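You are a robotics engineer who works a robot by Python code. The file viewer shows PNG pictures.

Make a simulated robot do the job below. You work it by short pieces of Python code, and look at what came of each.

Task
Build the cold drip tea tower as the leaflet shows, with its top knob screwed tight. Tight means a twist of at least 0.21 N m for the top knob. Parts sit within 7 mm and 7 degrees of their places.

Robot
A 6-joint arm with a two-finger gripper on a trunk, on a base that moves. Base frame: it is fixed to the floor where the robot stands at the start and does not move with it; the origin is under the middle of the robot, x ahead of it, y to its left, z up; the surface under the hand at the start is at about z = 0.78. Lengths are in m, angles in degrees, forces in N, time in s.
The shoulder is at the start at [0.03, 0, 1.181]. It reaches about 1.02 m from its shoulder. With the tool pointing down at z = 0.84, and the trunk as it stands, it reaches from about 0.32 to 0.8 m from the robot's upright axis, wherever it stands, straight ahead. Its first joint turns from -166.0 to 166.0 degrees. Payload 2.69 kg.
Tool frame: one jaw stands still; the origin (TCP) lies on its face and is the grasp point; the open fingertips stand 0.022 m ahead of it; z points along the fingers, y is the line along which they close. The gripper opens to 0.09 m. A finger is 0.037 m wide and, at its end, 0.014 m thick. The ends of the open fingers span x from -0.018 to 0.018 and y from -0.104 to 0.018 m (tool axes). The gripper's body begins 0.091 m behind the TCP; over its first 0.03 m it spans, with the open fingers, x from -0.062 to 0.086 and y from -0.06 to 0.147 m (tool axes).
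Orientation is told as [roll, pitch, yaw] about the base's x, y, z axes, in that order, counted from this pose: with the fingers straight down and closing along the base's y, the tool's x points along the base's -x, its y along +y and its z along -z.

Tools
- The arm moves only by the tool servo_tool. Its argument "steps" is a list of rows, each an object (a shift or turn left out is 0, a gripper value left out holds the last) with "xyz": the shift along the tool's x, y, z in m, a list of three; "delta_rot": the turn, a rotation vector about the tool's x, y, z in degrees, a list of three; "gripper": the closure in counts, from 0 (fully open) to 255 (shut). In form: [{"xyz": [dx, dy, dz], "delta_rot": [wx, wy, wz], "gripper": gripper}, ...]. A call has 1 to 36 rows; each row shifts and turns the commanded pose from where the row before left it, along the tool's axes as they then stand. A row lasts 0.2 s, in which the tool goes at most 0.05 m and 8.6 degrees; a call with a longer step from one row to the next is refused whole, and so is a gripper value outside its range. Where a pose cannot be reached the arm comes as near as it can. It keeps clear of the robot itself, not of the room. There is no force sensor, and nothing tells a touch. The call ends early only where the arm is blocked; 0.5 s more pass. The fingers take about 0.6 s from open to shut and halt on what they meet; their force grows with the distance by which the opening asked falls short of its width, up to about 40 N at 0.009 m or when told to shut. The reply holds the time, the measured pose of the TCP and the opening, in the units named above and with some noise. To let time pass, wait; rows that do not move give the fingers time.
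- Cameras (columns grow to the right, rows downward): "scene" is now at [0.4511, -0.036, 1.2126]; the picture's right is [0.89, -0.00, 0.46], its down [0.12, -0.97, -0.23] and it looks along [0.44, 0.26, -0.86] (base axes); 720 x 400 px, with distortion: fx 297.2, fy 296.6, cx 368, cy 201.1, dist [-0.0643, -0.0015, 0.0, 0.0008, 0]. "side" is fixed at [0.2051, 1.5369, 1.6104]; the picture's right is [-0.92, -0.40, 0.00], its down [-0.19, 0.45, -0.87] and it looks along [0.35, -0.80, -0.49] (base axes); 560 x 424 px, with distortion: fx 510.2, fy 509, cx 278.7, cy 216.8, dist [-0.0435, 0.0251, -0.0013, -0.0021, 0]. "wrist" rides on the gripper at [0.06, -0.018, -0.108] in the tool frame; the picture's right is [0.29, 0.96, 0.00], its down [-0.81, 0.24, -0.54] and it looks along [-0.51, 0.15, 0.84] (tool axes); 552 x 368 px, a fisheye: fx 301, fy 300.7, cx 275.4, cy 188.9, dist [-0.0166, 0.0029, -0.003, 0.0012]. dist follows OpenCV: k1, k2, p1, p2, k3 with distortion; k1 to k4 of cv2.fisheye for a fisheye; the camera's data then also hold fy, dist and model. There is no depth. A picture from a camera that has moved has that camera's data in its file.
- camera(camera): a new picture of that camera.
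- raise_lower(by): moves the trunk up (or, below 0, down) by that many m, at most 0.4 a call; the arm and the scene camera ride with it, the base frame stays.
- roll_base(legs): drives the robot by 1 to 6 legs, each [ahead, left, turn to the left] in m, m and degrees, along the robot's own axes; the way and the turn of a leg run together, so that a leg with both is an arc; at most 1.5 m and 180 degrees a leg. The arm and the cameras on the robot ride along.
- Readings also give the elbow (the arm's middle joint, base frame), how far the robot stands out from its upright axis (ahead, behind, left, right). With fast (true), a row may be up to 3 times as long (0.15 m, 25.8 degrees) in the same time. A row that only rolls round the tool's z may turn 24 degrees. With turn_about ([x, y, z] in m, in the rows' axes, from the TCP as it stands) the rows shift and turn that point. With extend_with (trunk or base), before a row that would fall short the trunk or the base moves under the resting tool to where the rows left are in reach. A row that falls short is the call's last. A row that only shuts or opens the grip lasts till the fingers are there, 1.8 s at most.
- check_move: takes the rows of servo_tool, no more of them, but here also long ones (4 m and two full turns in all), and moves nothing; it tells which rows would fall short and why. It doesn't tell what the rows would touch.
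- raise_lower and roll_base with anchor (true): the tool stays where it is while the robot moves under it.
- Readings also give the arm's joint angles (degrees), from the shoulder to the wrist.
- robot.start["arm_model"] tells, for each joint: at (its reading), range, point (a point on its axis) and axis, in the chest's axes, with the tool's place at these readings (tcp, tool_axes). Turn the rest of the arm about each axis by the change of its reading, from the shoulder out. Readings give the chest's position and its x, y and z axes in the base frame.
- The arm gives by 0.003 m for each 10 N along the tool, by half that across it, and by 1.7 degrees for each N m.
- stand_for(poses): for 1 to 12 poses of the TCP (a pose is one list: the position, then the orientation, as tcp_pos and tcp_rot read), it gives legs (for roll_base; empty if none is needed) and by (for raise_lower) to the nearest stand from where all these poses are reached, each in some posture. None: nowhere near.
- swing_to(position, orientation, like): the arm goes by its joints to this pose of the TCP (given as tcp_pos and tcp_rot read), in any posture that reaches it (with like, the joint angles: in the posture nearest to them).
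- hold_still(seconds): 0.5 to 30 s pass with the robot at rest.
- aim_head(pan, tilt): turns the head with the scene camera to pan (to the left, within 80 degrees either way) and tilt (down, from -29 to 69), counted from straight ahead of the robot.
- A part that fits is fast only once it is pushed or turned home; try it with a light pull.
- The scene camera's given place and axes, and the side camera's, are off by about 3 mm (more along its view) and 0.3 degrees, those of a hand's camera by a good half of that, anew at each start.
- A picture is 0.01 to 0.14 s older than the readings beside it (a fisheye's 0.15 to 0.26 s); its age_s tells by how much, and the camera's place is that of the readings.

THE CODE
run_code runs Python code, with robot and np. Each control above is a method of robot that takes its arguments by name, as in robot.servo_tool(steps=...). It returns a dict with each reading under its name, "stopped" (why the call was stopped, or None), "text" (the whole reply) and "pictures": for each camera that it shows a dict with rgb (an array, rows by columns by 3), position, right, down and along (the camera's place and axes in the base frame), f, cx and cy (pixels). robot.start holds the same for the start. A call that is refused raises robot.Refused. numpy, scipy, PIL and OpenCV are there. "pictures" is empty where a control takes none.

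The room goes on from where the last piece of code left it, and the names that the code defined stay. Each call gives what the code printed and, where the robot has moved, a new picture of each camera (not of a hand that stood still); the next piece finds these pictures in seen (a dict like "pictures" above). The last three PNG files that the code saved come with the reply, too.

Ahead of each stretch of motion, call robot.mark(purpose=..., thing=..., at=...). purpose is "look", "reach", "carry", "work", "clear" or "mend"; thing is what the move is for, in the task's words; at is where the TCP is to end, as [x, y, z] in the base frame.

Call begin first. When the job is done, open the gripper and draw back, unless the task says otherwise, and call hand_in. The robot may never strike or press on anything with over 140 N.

Request:
begin()

```text
The code runs in /workdir/runs/start0.
t: 0.0
tcp_pos: [0.4145, -0.1725, 1.1226]
tcp_rot: [0.0, 0.2, 0.0]
grip_width: 0.0901
joint angles: [24.3, 9.9, 0.0, 120.7, 0.0, 49.4, -24.3]
elbow: [0.1291, -0.045, 1.5765]
trunk travel left (down, up): [-0.25, 0.29]
robot x, y, heading: [-0.0002, 0.0008, -0.2]
stands out: [0.49, 0.27, 0.27, 0.28]
chest position: [0.0028, -0.0012, 1.1803]
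chest axes: [[1.0, 0.0, -0.002], [0.0, 1.0, 0.0008], [0.002, -0.0008, 1.0]]
head pan, tilt: [-27.1, -14.8]
at 0 s; pictures: scene, wrist, side
```

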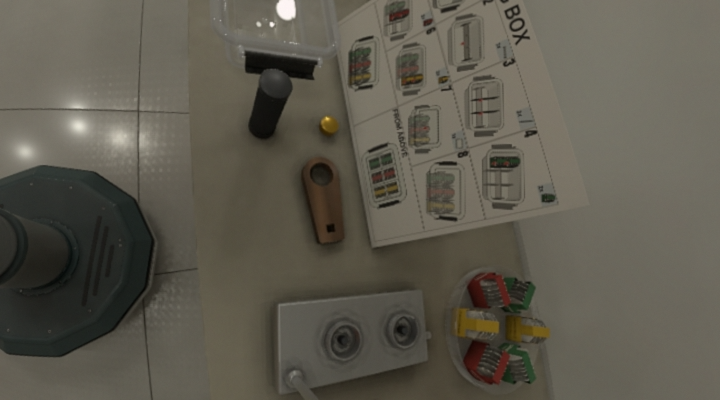

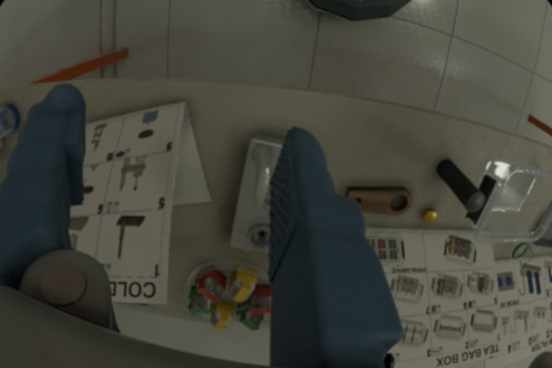

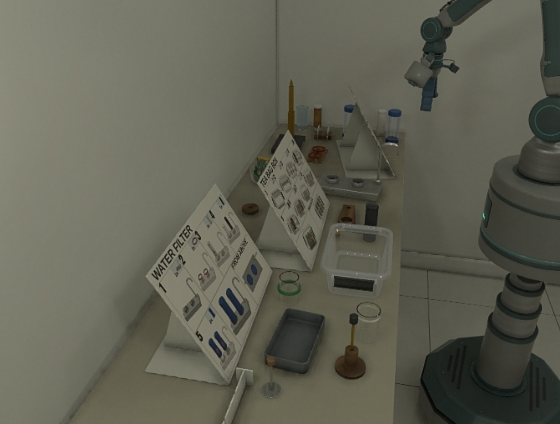

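```python
import numpy as np, cv2, os
from PIL import Image
s=robot.start
for k,v in s.items():
    if k!='pictures': print(k, v)
for k,p in s['pictures'].items():
    print(k,{a:(b if a!='rgb' else b.shape) for a,b in p.items()})
print([m for m in dir(robot) if not m.startswith('_')])
def save(img,name,sc=2,crop=None):
    if crop is not None:
        x0,y0,x1,y1=crop; img=img[y0:y1,x0:x1]
    im=cv2.resize(img,None,fx=sc,fy=sc,interpolation=cv2.INTER_CUBIC)
    Image.fromarray(im).save(name)
save(s['pictures']['side']['rgb'],'a.png',3)
save(s['pictures']['wrist']['rgb'],'b.png',3)
save(s['pictures']['scene']['rgb'],'c.png',2)
```

```text
stopped None
text t: 0.0
tcp_pos: [0.4145, -0.1725, 1.1226]
tcp_rot: [0.0, 0.2, 0.0]
grip_width: 0.0901
joint angles: [24.3, 9.9, 0.0, 120.7, 0.0, 49.4, -24.3]
elbow: [0.1291, -0.045, 1.5765]
trunk travel left (down, up): [-0.25, 0.29]
robot x, y, heading: [-0.0002, 0.0008, -0.2]
stands out: [0.49, 0.27, 0.27, 0.28]
chest position: [0.0028, -0.0012, 1.1803]
chest axes: [[1.0, 0.0, -0.002], [0.0, 1.0, 0.0008], [0.002, -0.0008, 1.0]]
head pan, tilt: [-27.1, -14.8]
t 0.0
tcp_pos [0.4145, -0.1725, 1.1226]
tcp_rot [0.0, 0.2, 0.0]
grip_width 0.0901
joint angles [24.3, 9.9, 0.0, 120.7, 0.0, 49.4, -24.3]
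elbow [0.1291, -0.045, 1.5765]
trunk travel left (down, up) [-0.25, 0.29]
robot x, y, heading [-0.0002, 0.0008, -0.2]
stands out [0.49, 0.27, 0.27, 0.28]
chest position [0.0028, -0.0012, 1.1803]
chest axes [[1.0, 0.0, -0.002], [0.0, 1.0, 0.0008], [0.002, -0.0008, 1.0]]
head pan, tilt [-27.1, -14.8]
arm_model {'at': [24.29, 9.88, 0.0, 120.67, 0.03, 49.39, -24.31], 'range': [[-164.0, 164.0], [-84.0, 118.0], [0.0, 0.0], [2.0, 147.0], [-164.0, 164.0], [-115.0, 115.0], [-172.0, 172.0]], 'point': [[0.0279, 0.0008, -0.1724], [0.0276, 0.0009, 0.0007], [0.0464, -0.0076, 0.1206], [0.1257, -0.0435, 0.3938], [0.2322, -0.0915, 0.3462], [0.4089, -0.1712, 0.1811], [0.4091, -0.1713, 0.1111]], 'axis': [[0.002, -0.0008, -1.0], [0.4114, 0.9115, 0.0001], [0.0, 0.0, 0.0], [0.4114, 0.9115, 0.0001], [0.6939, -0.3131, -0.6484], [0.4116, 0.9113, 0.0005], [0.0032, -0.0009, -1.0]], 'slides': [False, False, False, False, False, False, False], 'tcp': [0.4096, -0.1714, -0.0569], 'tool_axes': [[-1.0, -0.0001, -0.0032], [-0.0001, 1.0, -0.0009], [0.0032, -0.0009, -1.0]]}
scene {'position': array([ 0.4511, -0.036 ,  1.2126]), 'right': array([ 8.904e-01, -2.000e-04,  4.553e-01]), 'down': array([ 0.1163, -0.9667, -0.2279]), 'along': array([ 0.4402,  0.2559, -0.8607]), 'f': 297.2, 'cx': 368.0, 'cy': 201.1, 'fy': 296.6, 'dist': array([-0.0643, -0.0015,  0.    ,  0.0008,  0.    ]), 'model': 'radial', 'age_s': 0.095, 'rgb': (400, 720, 3)}
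wrist {'position': array([ 0.3552, -0.193 ,  1.2295]), 'right': array([-0.2877,  0.9578,  0.0011]), 'down': array([0.8086, 0.2422, 0.5363]), 'along': array([ 0.5133,  0.1551, -0.844 ]), 'f': 301.0, 'cx': 275.4, 'cy': 188.9, 'fy': 300.7, 'dist': array([-0.0166,  0.0029, -0.003 ,  0.0012]), 'model': 'fisheye', 'age_s': 0.215, 'rgb': (368, 552, 3)}
side {'position': array([0.2051, 1.5369, 1.6104]), 'right': array([-0.9176, -0.3975,  0.    ]), 'down': array([-0.1933,  0.4462, -0.8738]), 'along': array([ 0.3473, -0.8018, -0.4862]), 'f': 510.2, 'cx': 278.7, 'cy': 216.8, 'fy': 509.0, 'dist': array([-0.0435,  0.0251, -0.0013, -0.0021,  0.    ]), 'model': 'radial', 'age_s': 0.07, 'rgb': (424, 560, 3)}
['Refused', 'start']
at 0 s; pictures: a.png, b.png, c.png
```

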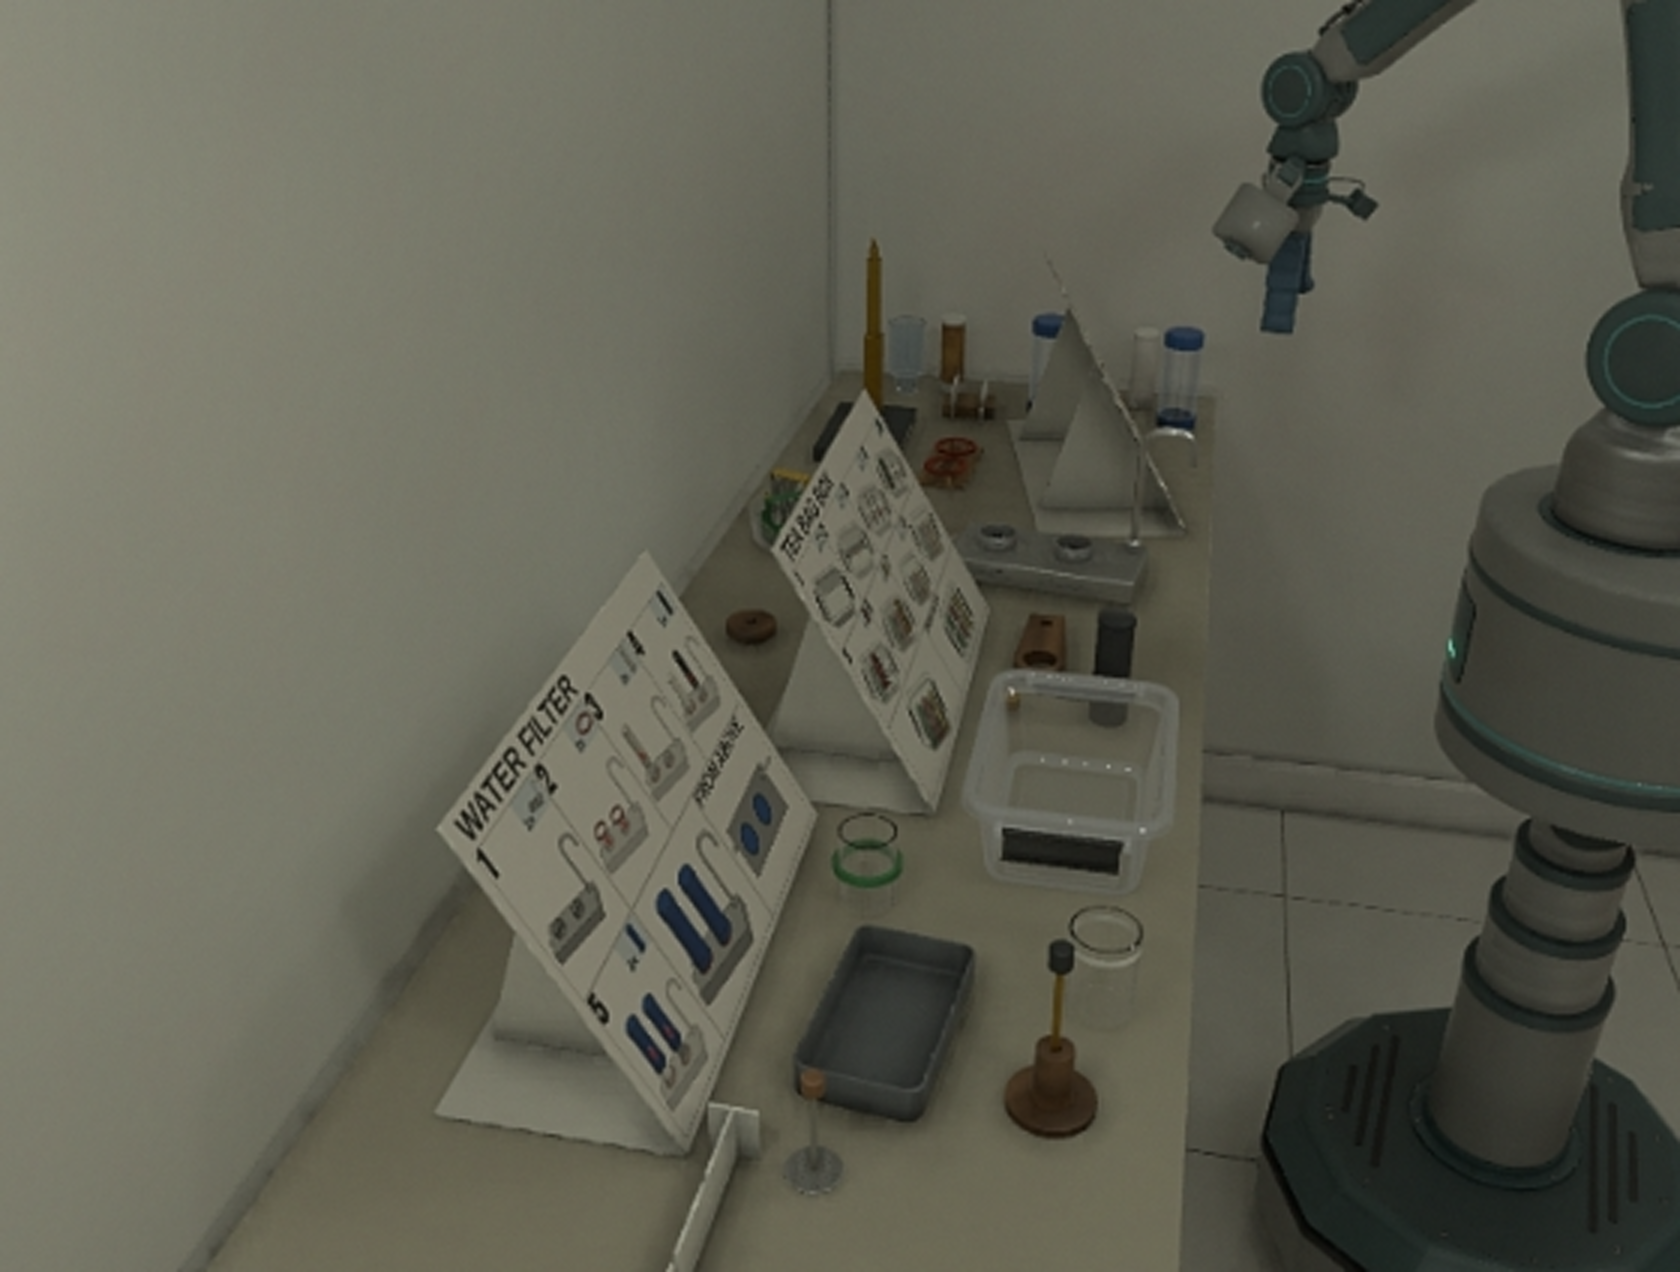

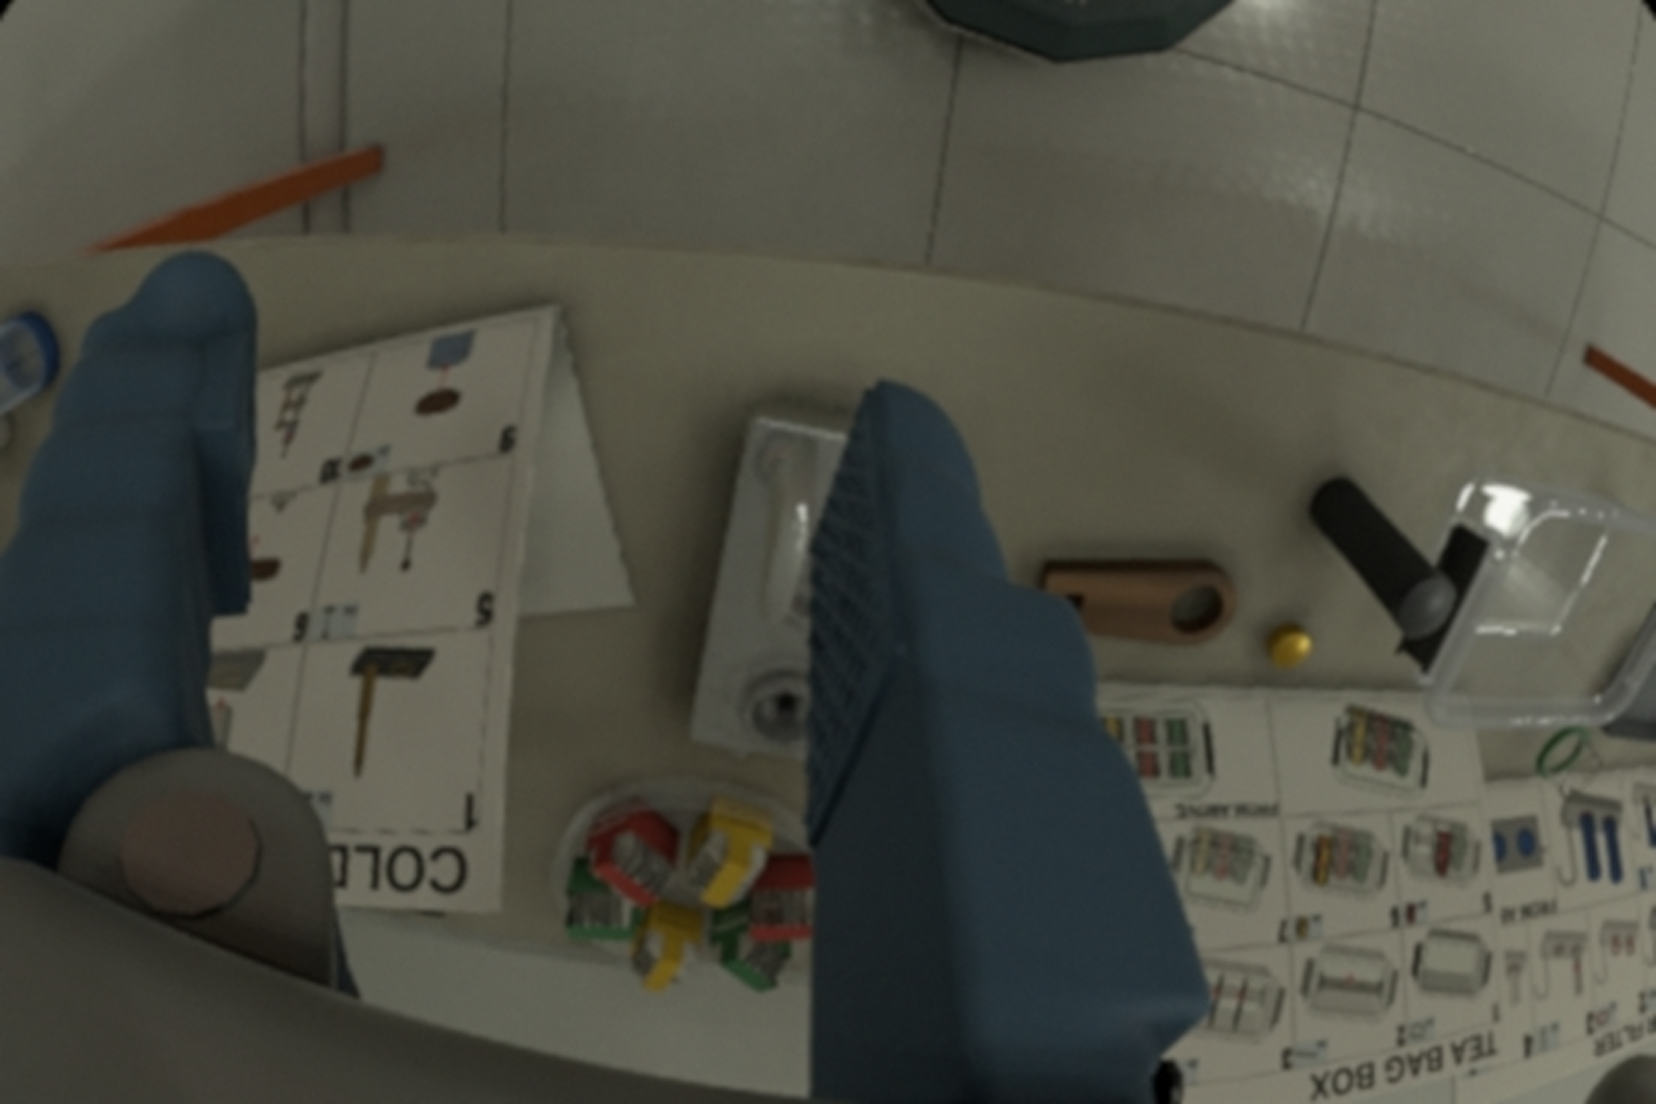

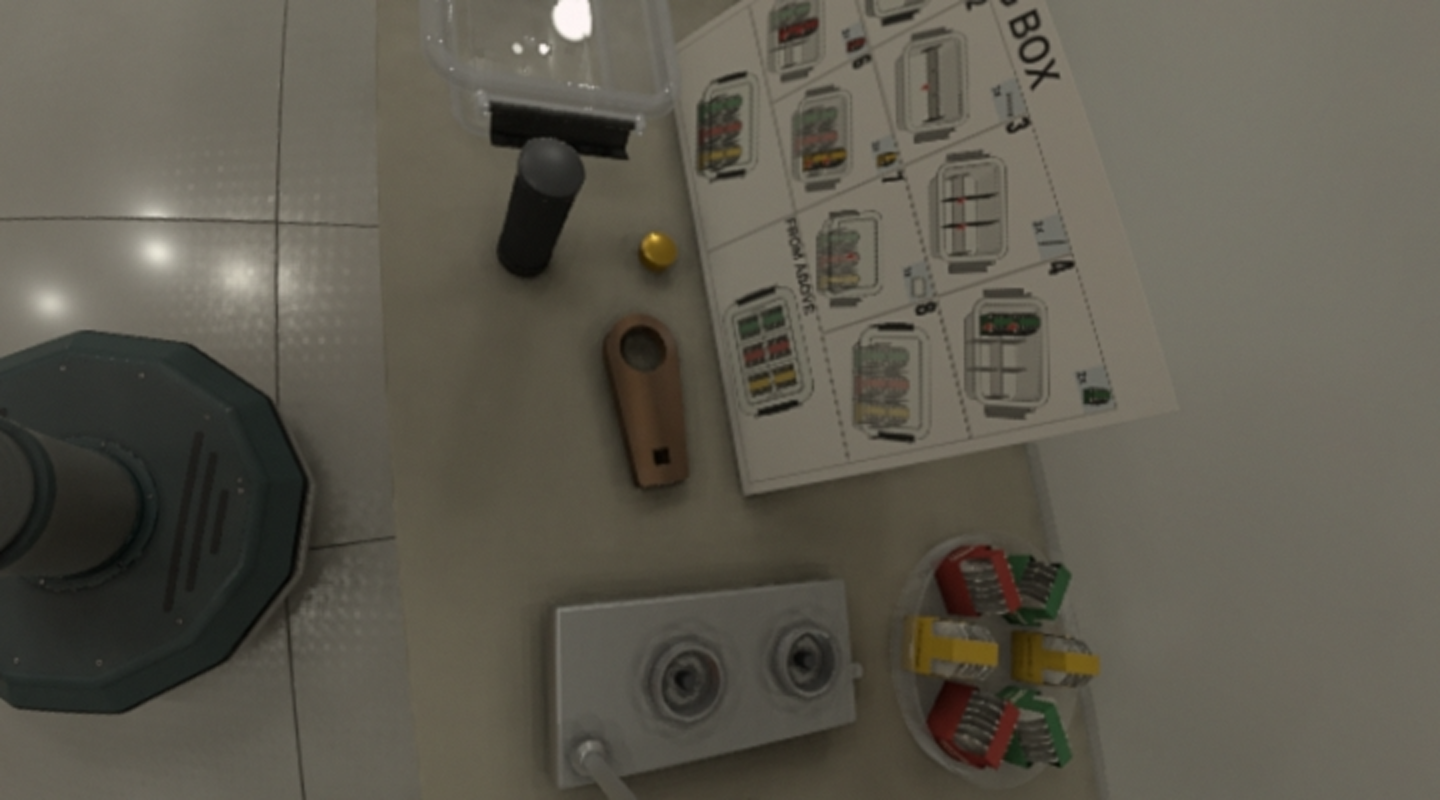

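```python
from scipy.spatial.transform import Rotation as Rot
def Kof(p): return np.array([[p['f'],0,p['cx']],[0,p['fy'],p['cy']],[0,0,1.]])
def Rcam(p): return np.array([p['right'],p['down'],p['along']]).T
def ray(p,uv):
    uv=np.array(uv,float).reshape(-1,1,2)
    if p['model']=='fisheye':
        x=(uv[:,0,0]-p['cx'])/p['f']; y=(uv[:,0,1]-p['cy'])/p['fy']
        td=np.hypot(x,y); th=td.copy(); k=p['dist']
        for i in range(20):
            th=td/(1+k[0]*th**2+k[1]*th**4+k[2]*th**6+k[3]*th**8)
        sc=np.sin(th)/np.maximum(td,1e-9)
        d=np.stack([x*sc,y*sc,np.cos(th)],1)
    else:
        n=cv2.undistortPointsIter(uv,Kof(p),np.array(p['dist']),None,None,(3,100,1e-9))[:,0]
        d=np.c_[n,np.ones(len(n))]
    d=d@Rcam(p).T
    return d/np.linalg.norm(d,axis=1,keepdims=True)
def proj(p,X):
    X=np.array(X,float).reshape(-1,3)
    c=(X-p['position'])@Rcam(p)
    k=p['dist']
    if p['model']=='fisheye':
        r=np.hypot(c[:,0],c[:,1]); th=np.arctan2(r,c[:,2])
        td=th*(1+k[0]*th**2+k[1]*th**4+k[2]*th**6+k[3]*th**8)
        x=c[:,0]/np.maximum(r,1e-9)*td; y=c[:,1]/np.maximum(r,1e-9)*td
    else:
        a=c[:,0]/c[:,2]; b=c[:,1]/c[:,2]; r2=a*a+b*b
        f=1+k[0]*r2+k[1]*r2**2+k[4]*r2**3
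        x=a*f+2*k[2]*a*b+k[3]*(r2+2*a*a); y=b*f+k[2]*(r2+2*b*b)+2*k[3]*a*b
        bad=(c[:,2]<=0)|(r2>4.2); x[bad]=-99; y[bad]=-99
    return np.stack([x*p['f']+p['cx'],y*p['fy']+p['cy']],1)
def onz(p,uv,z=0.78):
    d=ray(p,uv); t=(z-p['position'][2])/d[:,2]
    r=p['position']+d*t[:,None]
    return r[0] if len(r)==1 else r
def tri(obs):
    A=np.zeros((3,3));b=np.zeros(3);ds=[]
    for p,uv in obs:
        d=ray(p,uv)[0]; M=np.eye(3)-np.outer(d,d); A+=M; b+=M@p['position']; ds.append((p['position'],M))
    X=np.linalg.solve(A,b)
    return X,[round(float(np.linalg.norm(M@(X-o))),4) for o,M in ds]
np.set_printoptions(precision=4,suppress=True,linewidth=150)
P0=s['pictures']
sd=P0['side']
for n,uv in dict(tentFL=(1185,530),tentBL=(1035,530),tentBR=(1008,422),base=(865,430),redring=(950,460),lid=(750,630),arm=(1040,650),knob=(1013,705),blackcyl=(1108,718),greenglass=(867,905),glass2=(1105,1015),woodstand=(1050,1105),metal=(813,1170),blue1=(1178,425),white=(1143,410),blue2=(1045,410),brownbottle=(952,385),blueglass=(906,390),rack=(968,410),edge1=(1215,400),edge2=(1180,1270),wall1=(833,375),wall2=(210,1270)).items():
    print(n,onz(sd,np.array(uv)/3))
print(tri([(sd,np.array((1013,700))/3),(P0['scene'],np.array((658,251))/2),(P0['wrist'],np.array((1290,645))/3)]))
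print(onz(P0['wrist'],np.array([(555,308),(635,603)])/3))
print(tri([(sd,np.array((1185,530))/3),(P0['wrist'],np.array((555,308))/3)]))
print(tri([(sd,np.array((1047,255))/3),(P0['wrist'],np.array((500,910))/3)]))
```

```text
tentFL [ 0.5089 -0.3105  0.78  ]
tentBL [ 0.6889 -0.2319  0.78  ]
tentBR [ 0.843  -0.5976  0.78  ]
base [ 1.0304 -0.4784  0.78  ]
redring [ 0.8723 -0.4162  0.78  ]
lid [0.9077 0.1625 0.78  ]
arm [0.5894 0.0761 0.78  ]
knob [0.5809 0.2021 0.78  ]
blackcyl [0.4823 0.1881 0.78  ]
greenglass [0.5944 0.571  0.78  ]
glass2 [0.3706 0.6242 0.78  ]
woodstand [0.3829 0.733  0.78  ]
metal [0.5168 0.8569 0.78  ]
blue1 [ 0.6009 -0.6902  0.78  ]
white [ 0.6655 -0.7336  0.78  ]
blue2 [ 0.8062 -0.6715  0.78  ]
brownbottle [ 0.9787 -0.7235  0.78  ]
blueglass [ 1.0385 -0.6709  0.78  ]
rack [ 0.9164 -0.623   0.78  ]
edge1 [ 0.5709 -0.8256  0.78  ]
edge2 [0.2633 0.8398 0.78  ]
wall1 [ 1.1758 -0.6915  0.78  ]
wall2 [0.8406 1.0905 0.78  ]
(array([0.588 , 0.2069, 0.792 ]), [0.0087, 0.0058, 0.0032])
[[ 0.515  -0.2934  0.78  ]
 [ 0.6877 -0.2155  0.78  ]]
(array([ 0.5085, -0.2911,  0.7897]), [0.0029, 0.0029])
(array([ 0.6705, -0.2346,  1.0919]), [0.0536, 0.0536])
at 0 s; pictures: none, as the robot has not moved
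```

```python
robot.mark(purpose="look",thing="leaflet",at=[0.4145,-0.1725,1.1226])
r=robot.aim_head(pan=-33,tilt=48)
print(r['text'])
p=robot.camera(camera='scene')['pictures']['scene']
print({a:b for a,b in p.items() if a!='rgb'})
L1=p
save(p['rgb'],'a.png',2.5)
```

```text
t: 1.7
tcp_pos: [0.4147, -0.1724, 1.1224]
tcp_rot: [0.1, 0.2, 0.0]
grip_width: 0.0901
joint angles: [24.3, 9.9, 0.0, 120.6, 0.0, 49.4, -24.3]
elbow: [0.1291, -0.045, 1.5765]
trunk travel left (down, up): [-0.25, 0.29]
robot x, y, heading: [-0.0002, 0.0008, -0.2]
stands out: [0.498, 0.27, 0.27, 0.28]
chest position: [0.0028, -0.0012, 1.1803]
chest axes: [[1.0, 0.0, -0.0021], [0.0, 1.0, 0.0008], [0.0021, -0.0008, 1.0]]
head pan, tilt: [-33.1, 48.0]
{'position': array([ 0.4576, -0.1332,  1.218 ]), 'right': array([ 0.8389, -0.0007,  0.5443]), 'down': array([-0.4045, -0.67  ,  0.6225]), 'along': array([ 0.3643, -0.7424, -0.5623]), 'f': 297.2, 'cx': 368.0, 'cy': 201.1, 'fy': 296.6, 'dist': array([-0.0643, -0.0015,  0.    ,  0.0008,  0.    ]), 'model': 'radial', 'age_s': 0.064}
at 2 s; pictures: scene, wrist, side, a.png
```

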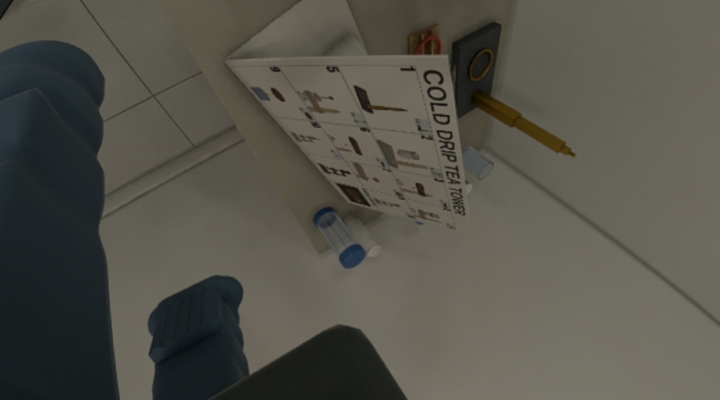

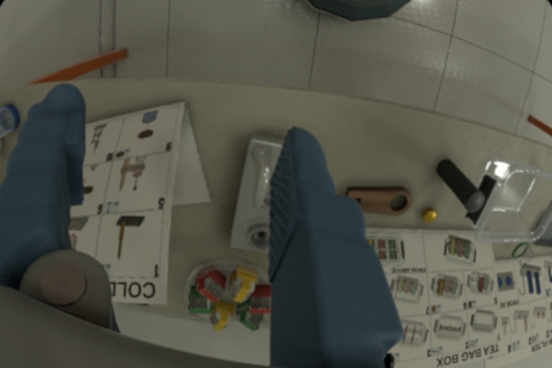

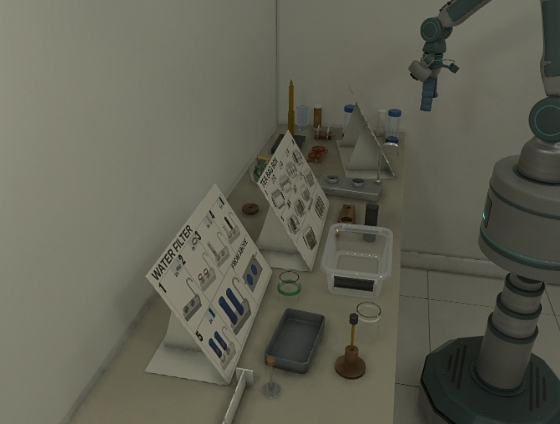

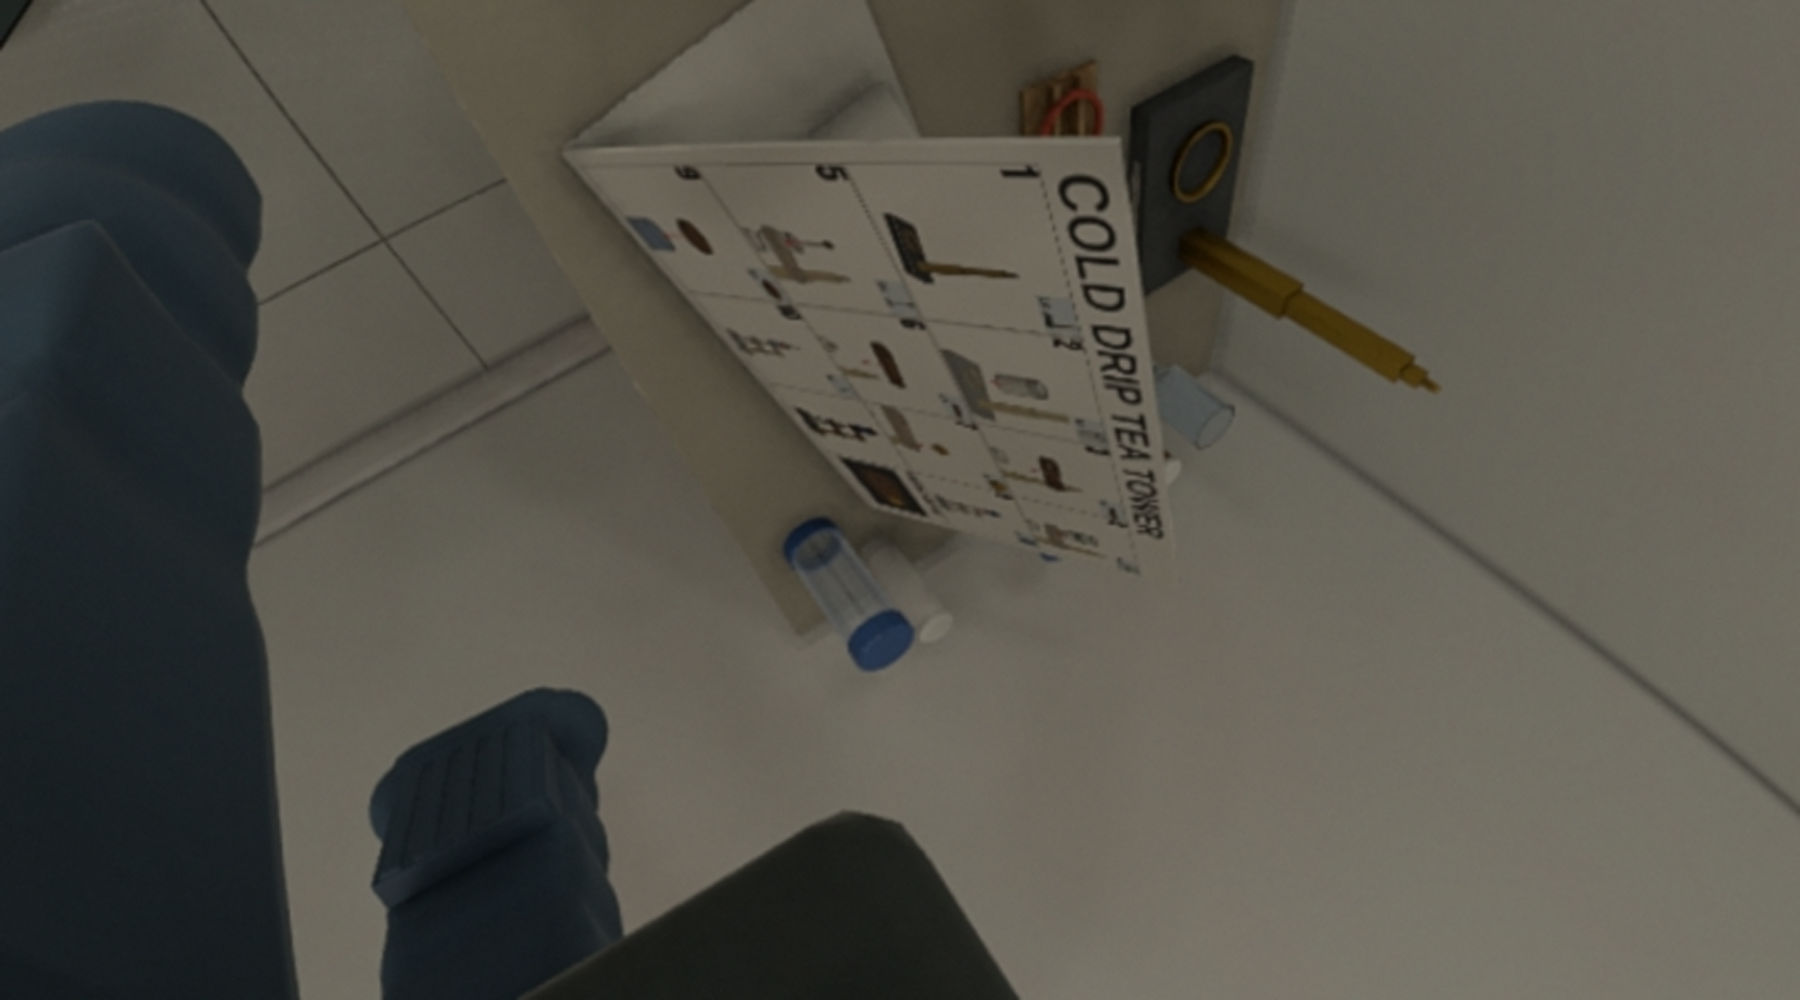

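```python
def grab(cam,n=6):
    ps=[robot.camera(camera=cam)['pictures'][cam] for i in range(n)]
    p=dict(ps[-1]); 
    p['rgb']=np.mean([q['rgb'].astype(np.float32) for q in ps],0)
    for k in ['position','right','down','along']: p[k]=np.mean([q[k] for q in ps],0)
    return p
def enh(img,lo=0.5,hi=99.7,g=0.9):
    a,b=np.percentile(img,lo),np.percentile(img,hi)
    return (np.clip((img.astype(np.float32)-a)/(b-a),0,1)**g*255).astype(np.uint8)
def show(p,name,sc=2,crop=None,e=True,rot=0,grid=0):
    img=p['rgb'] if isinstance(p,dict) else p
    img=img.astype(np.float32)
    x0=y0=0
    if crop is not None:
        x0,y0,x1,y1=[int(c) for c in crop]; x0=max(x0,0); y0=max(y0,0); img=img[y0:y1,x0:x1]
    im=cv2.resize(img,None,fx=sc,fy=sc,interpolation=cv2.INTER_CUBIC)
    im=enh(im) if e else np.clip(im,0,255).astype(np.uint8)
    im=np.ascontiguousarray(im)
    if grid:
        for u in range((x0//grid+1)*grid,x0+img.shape[1],grid):
            X=int((u-x0+0.5)*sc); cv2.line(im,(X,0),(X,12),(255,255,0),1); cv2.putText(im,str(u),(X+2,24),0,0.45,(255,255,0),1)
        for v in range((y0//grid+1)*grid,y0+img.shape[0],grid):
            Y=int((v-y0+0.5)*sc); cv2.line(im,(0,Y),(12,Y),(255,255,0),1); cv2.putText(im,str(v),(14,Y+4),0,0.45,(255,255,0),1)
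    im=np.rot90(im,rot)
    if name: Image.fromarray(im).save(name)
    return im
def warp(p,O,ex,ey,w,h,res):
    u,v=np.meshgrid(np.arange(int(w/res))*res,np.arange(int(h/res))*res)
    X=np.array(O)+u[...,None]*np.array(ex)+v[...,None]*np.array(ey)
    uv=proj(p,X.reshape(-1,3)).reshape(u.shape+(2,)).astype(np.float32)
    return cv2.remap(p['rgb'].astype(np.float32),uv[...,0],uv[...,1],cv2.INTER_CUBIC)
L1=grab('scene'); W0=grab('wrist'); SD=grab('side',10)
BL,e1=tri([(L1,np.array((563,152))/2.5),(W0,np.array((555,308))/3),(SD,np.array((1185,530))/3)])
TL,e2=tri([(L1,np.array((1120,138))/2.5),(W0,np.array((500,910))/3)])
print(BL,e1,TL,e2)
BR=onz(L1,np.array((873,507))/2.5,BL[2]); print(BR)
ex=BR-BL; w=np.linalg.norm(ex); ex/=w; ey=BL-TL; h=np.linalg.norm(ey); ey/=h; print(w,h,ex@ey)
Image.fromarray(enh(warp(L1,TL-0.01*ex-0.01*ey,ex,ey,w+0.03,h+0.02,0.00025))).save('a.png')
print('post top',tri([(L1,np.array((1438,388))/2.5),(SD,np.array((874,240))/3)]))
show(SD,'b.png',8,(255,70,415,200),grid=10)
show(SD,'c.png',6,(220,180,410,424),grid=10)
```

```text
[ 0.5097 -0.2902  0.7896] [0.0027, 0.0016, 0.0041] [ 0.6515 -0.2317  1.0409] [0.0007, 0.0007]
[ 0.6807 -0.6721  0.7896]
0.4185006831298842 0.2944585883843021 -0.015524535820081219
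post top (array([ 1.019 , -0.4779,  1.07  ]), [0.0019, 0.0019])
at 2 s; pictures: a.png, b.png, c.png
```

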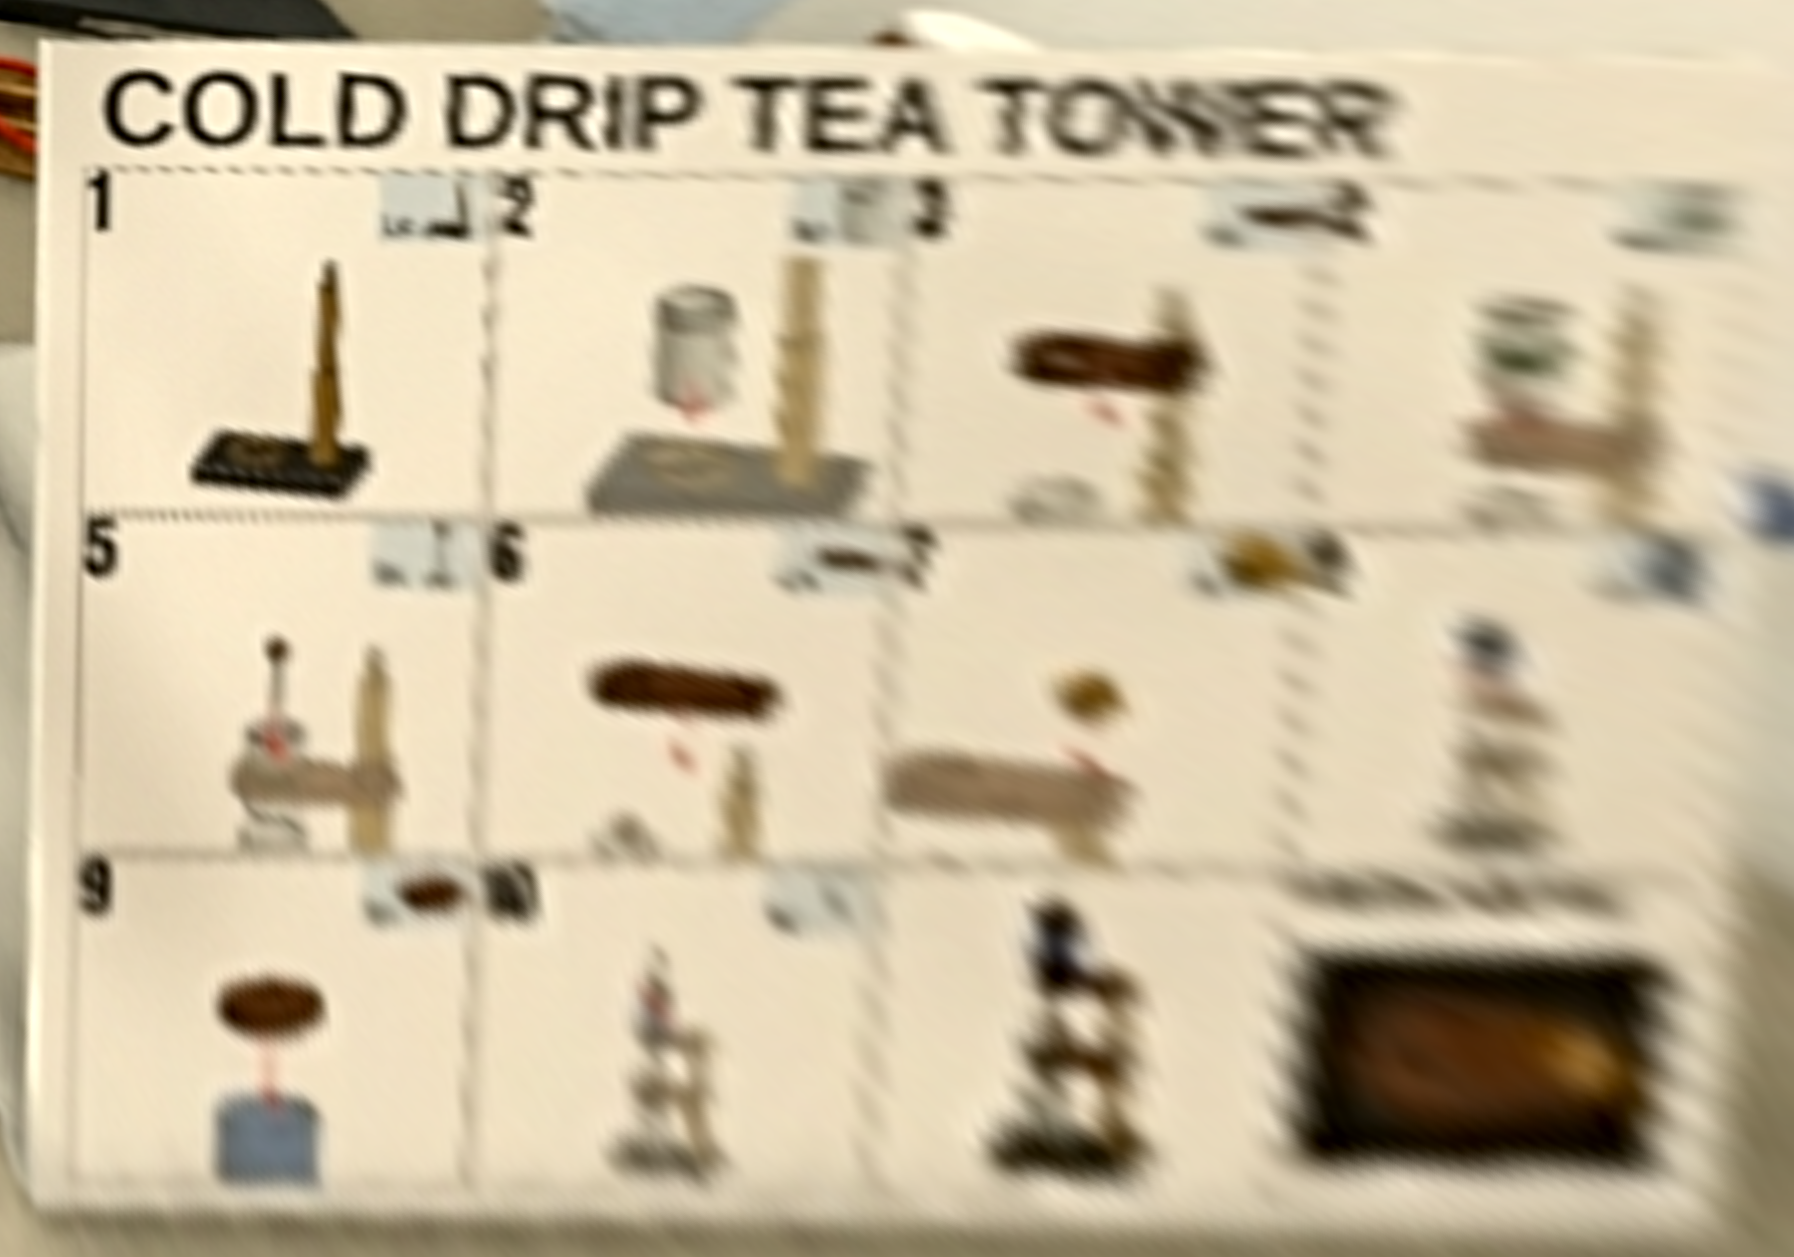

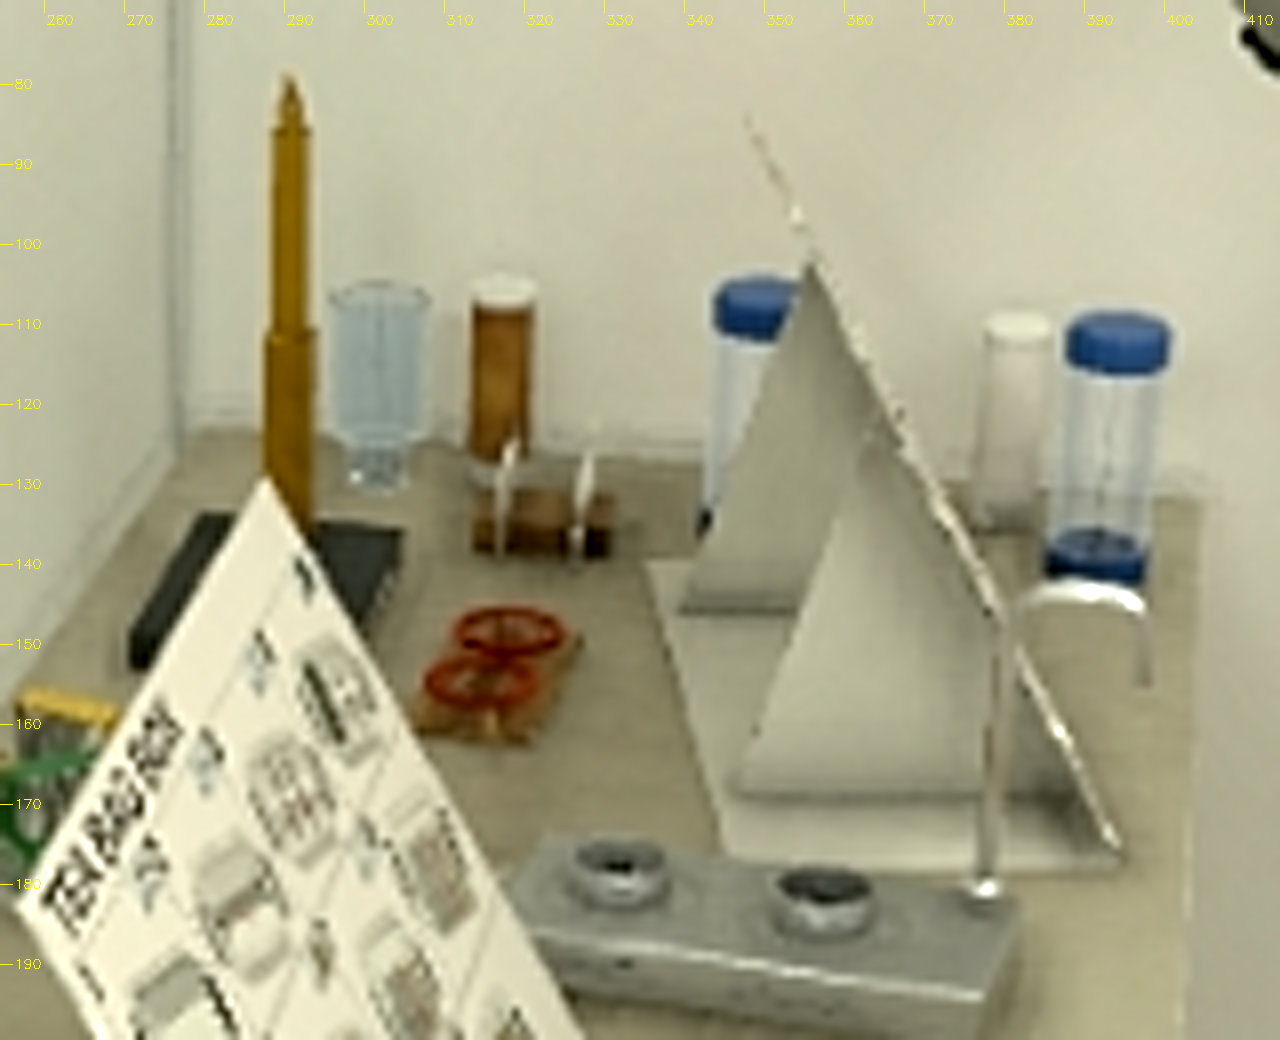

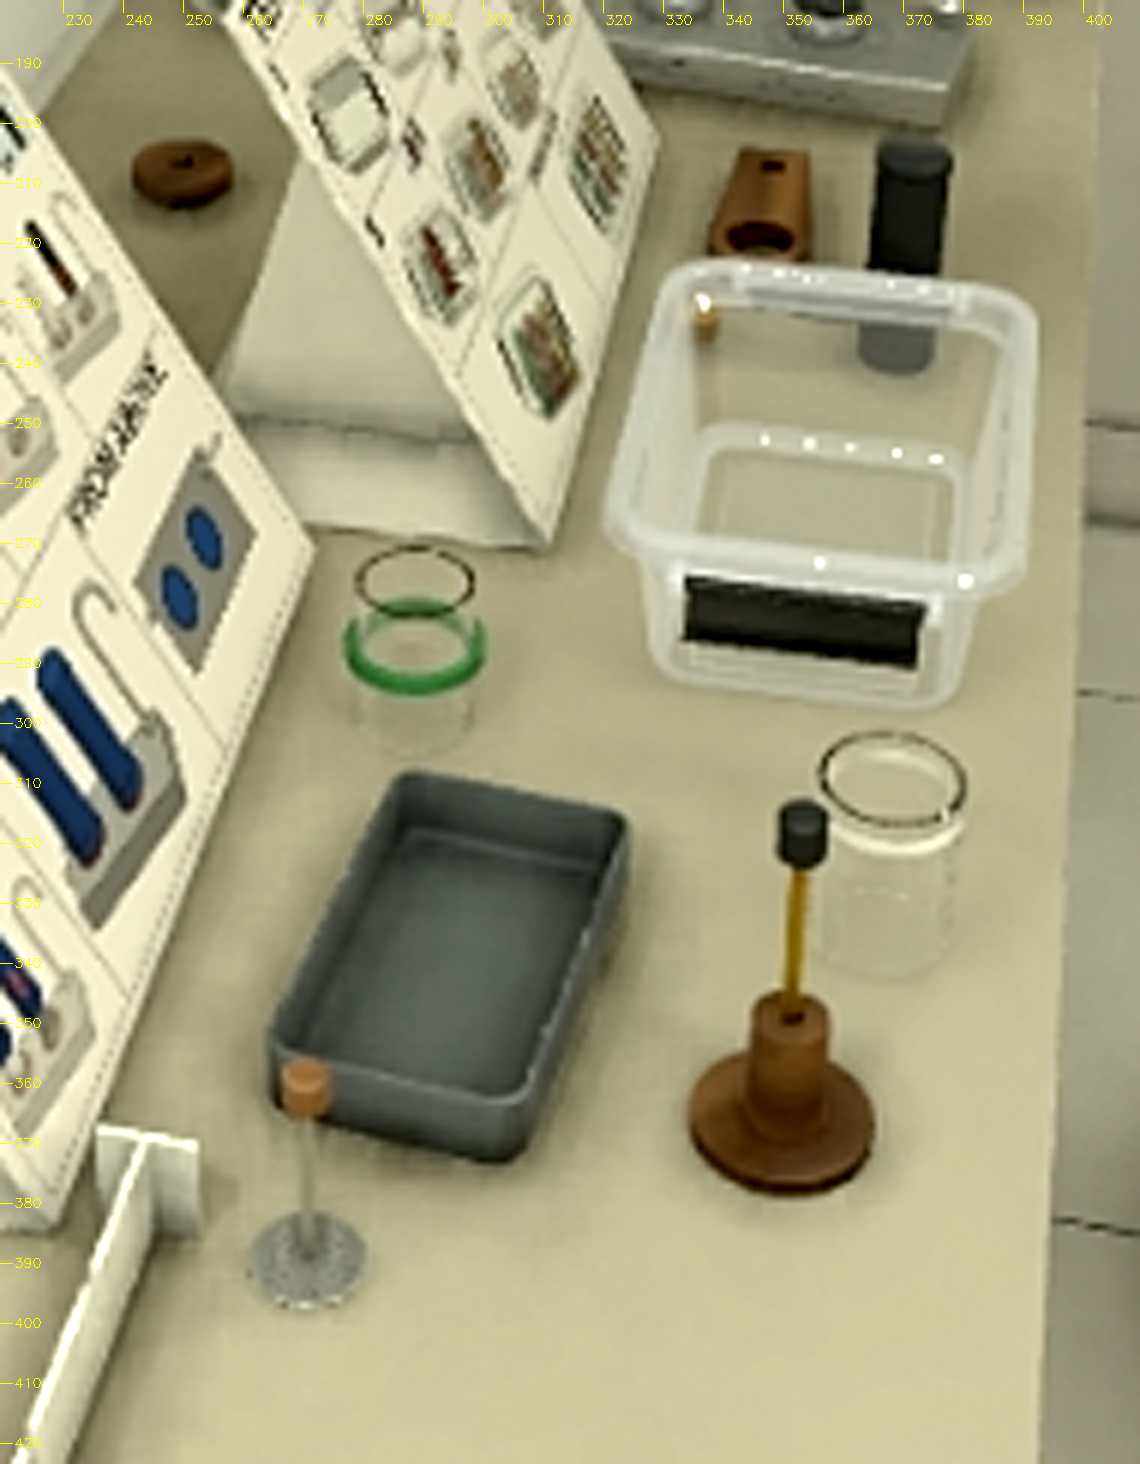

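```python
# bench frame
e=onz(SD,np.array([(404,133),(402,180),(399.5,260),(392.5,420)]),0.785); print(e)
e2=onz(W0,np.array([(300,236),(600,240),(930,262),(1300,328),(1650,438)])/3,0.785); print(e2)
print('legs',onz(W0,np.array([(380,158),(1588,355)])/3,0.0))
def raydist_axis(p,uv):
    d=ray(p,uv)[0]; o=p['position']; t=-(o[:2]@d[:2])/(d[:2]@d[:2]); X=o+t*d
    return np.hypot(*X[:2]).round(3),X[2].round(3)
for uv in [(1437,710),(1480,490),(1445,745),(1520,830),(1465,960),(1430,1100),(1265,1140),(1555,470),(1590,360)]:
    print(uv,raydist_axis(SD,np.array(uv)/3))
robot.mark(purpose="look",thing="parts of the tower",at=[0.4145,-0.1725,1.1226])
r=robot.aim_head(pan=-20,tilt=-29)
S1=grab('scene')
show(S1,'a.png',2.5,grid=50)
```

```text
[[ 0.5739 -0.8141  0.785 ]
 [ 0.4757 -0.2795  0.785 ]
 [ 0.3708  0.2735  0.785 ]
 [ 0.2662  0.8368  0.785 ]]
[[ 0.5018 -0.4495  0.785 ]
 [ 0.4716 -0.2756  0.785 ]
 [ 0.4379 -0.1131  0.785 ]
 [ 0.3978  0.0973  0.785 ]
 [ 0.3353  0.4546  0.785 ]]
legs [[ 0.6201 -0.778   0.    ]
 [ 0.2431  1.2654  0.    ]]
(1437, 710) (np.float64(0.166), np.float64(0.758))
(1480, 490) (np.float64(0.172), np.float64(1.014))
(1445, 745) (np.float64(0.15), np.float64(0.717))
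(1520, 830) (np.float64(0.055), np.float64(0.63))
(1465, 960) (np.float64(0.075), np.float64(0.437))
(1430, 1100) (np.float64(0.073), np.float64(0.214))
(1265, 1140) (np.float64(0.255), np.float64(0.083))
(1555, 470) (np.float64(0.108), np.float64(1.045))
(1590, 360) (np.float64(0.101), np.float64(1.158))
at 4 s; pictures: scene, wrist, side, a.png
```

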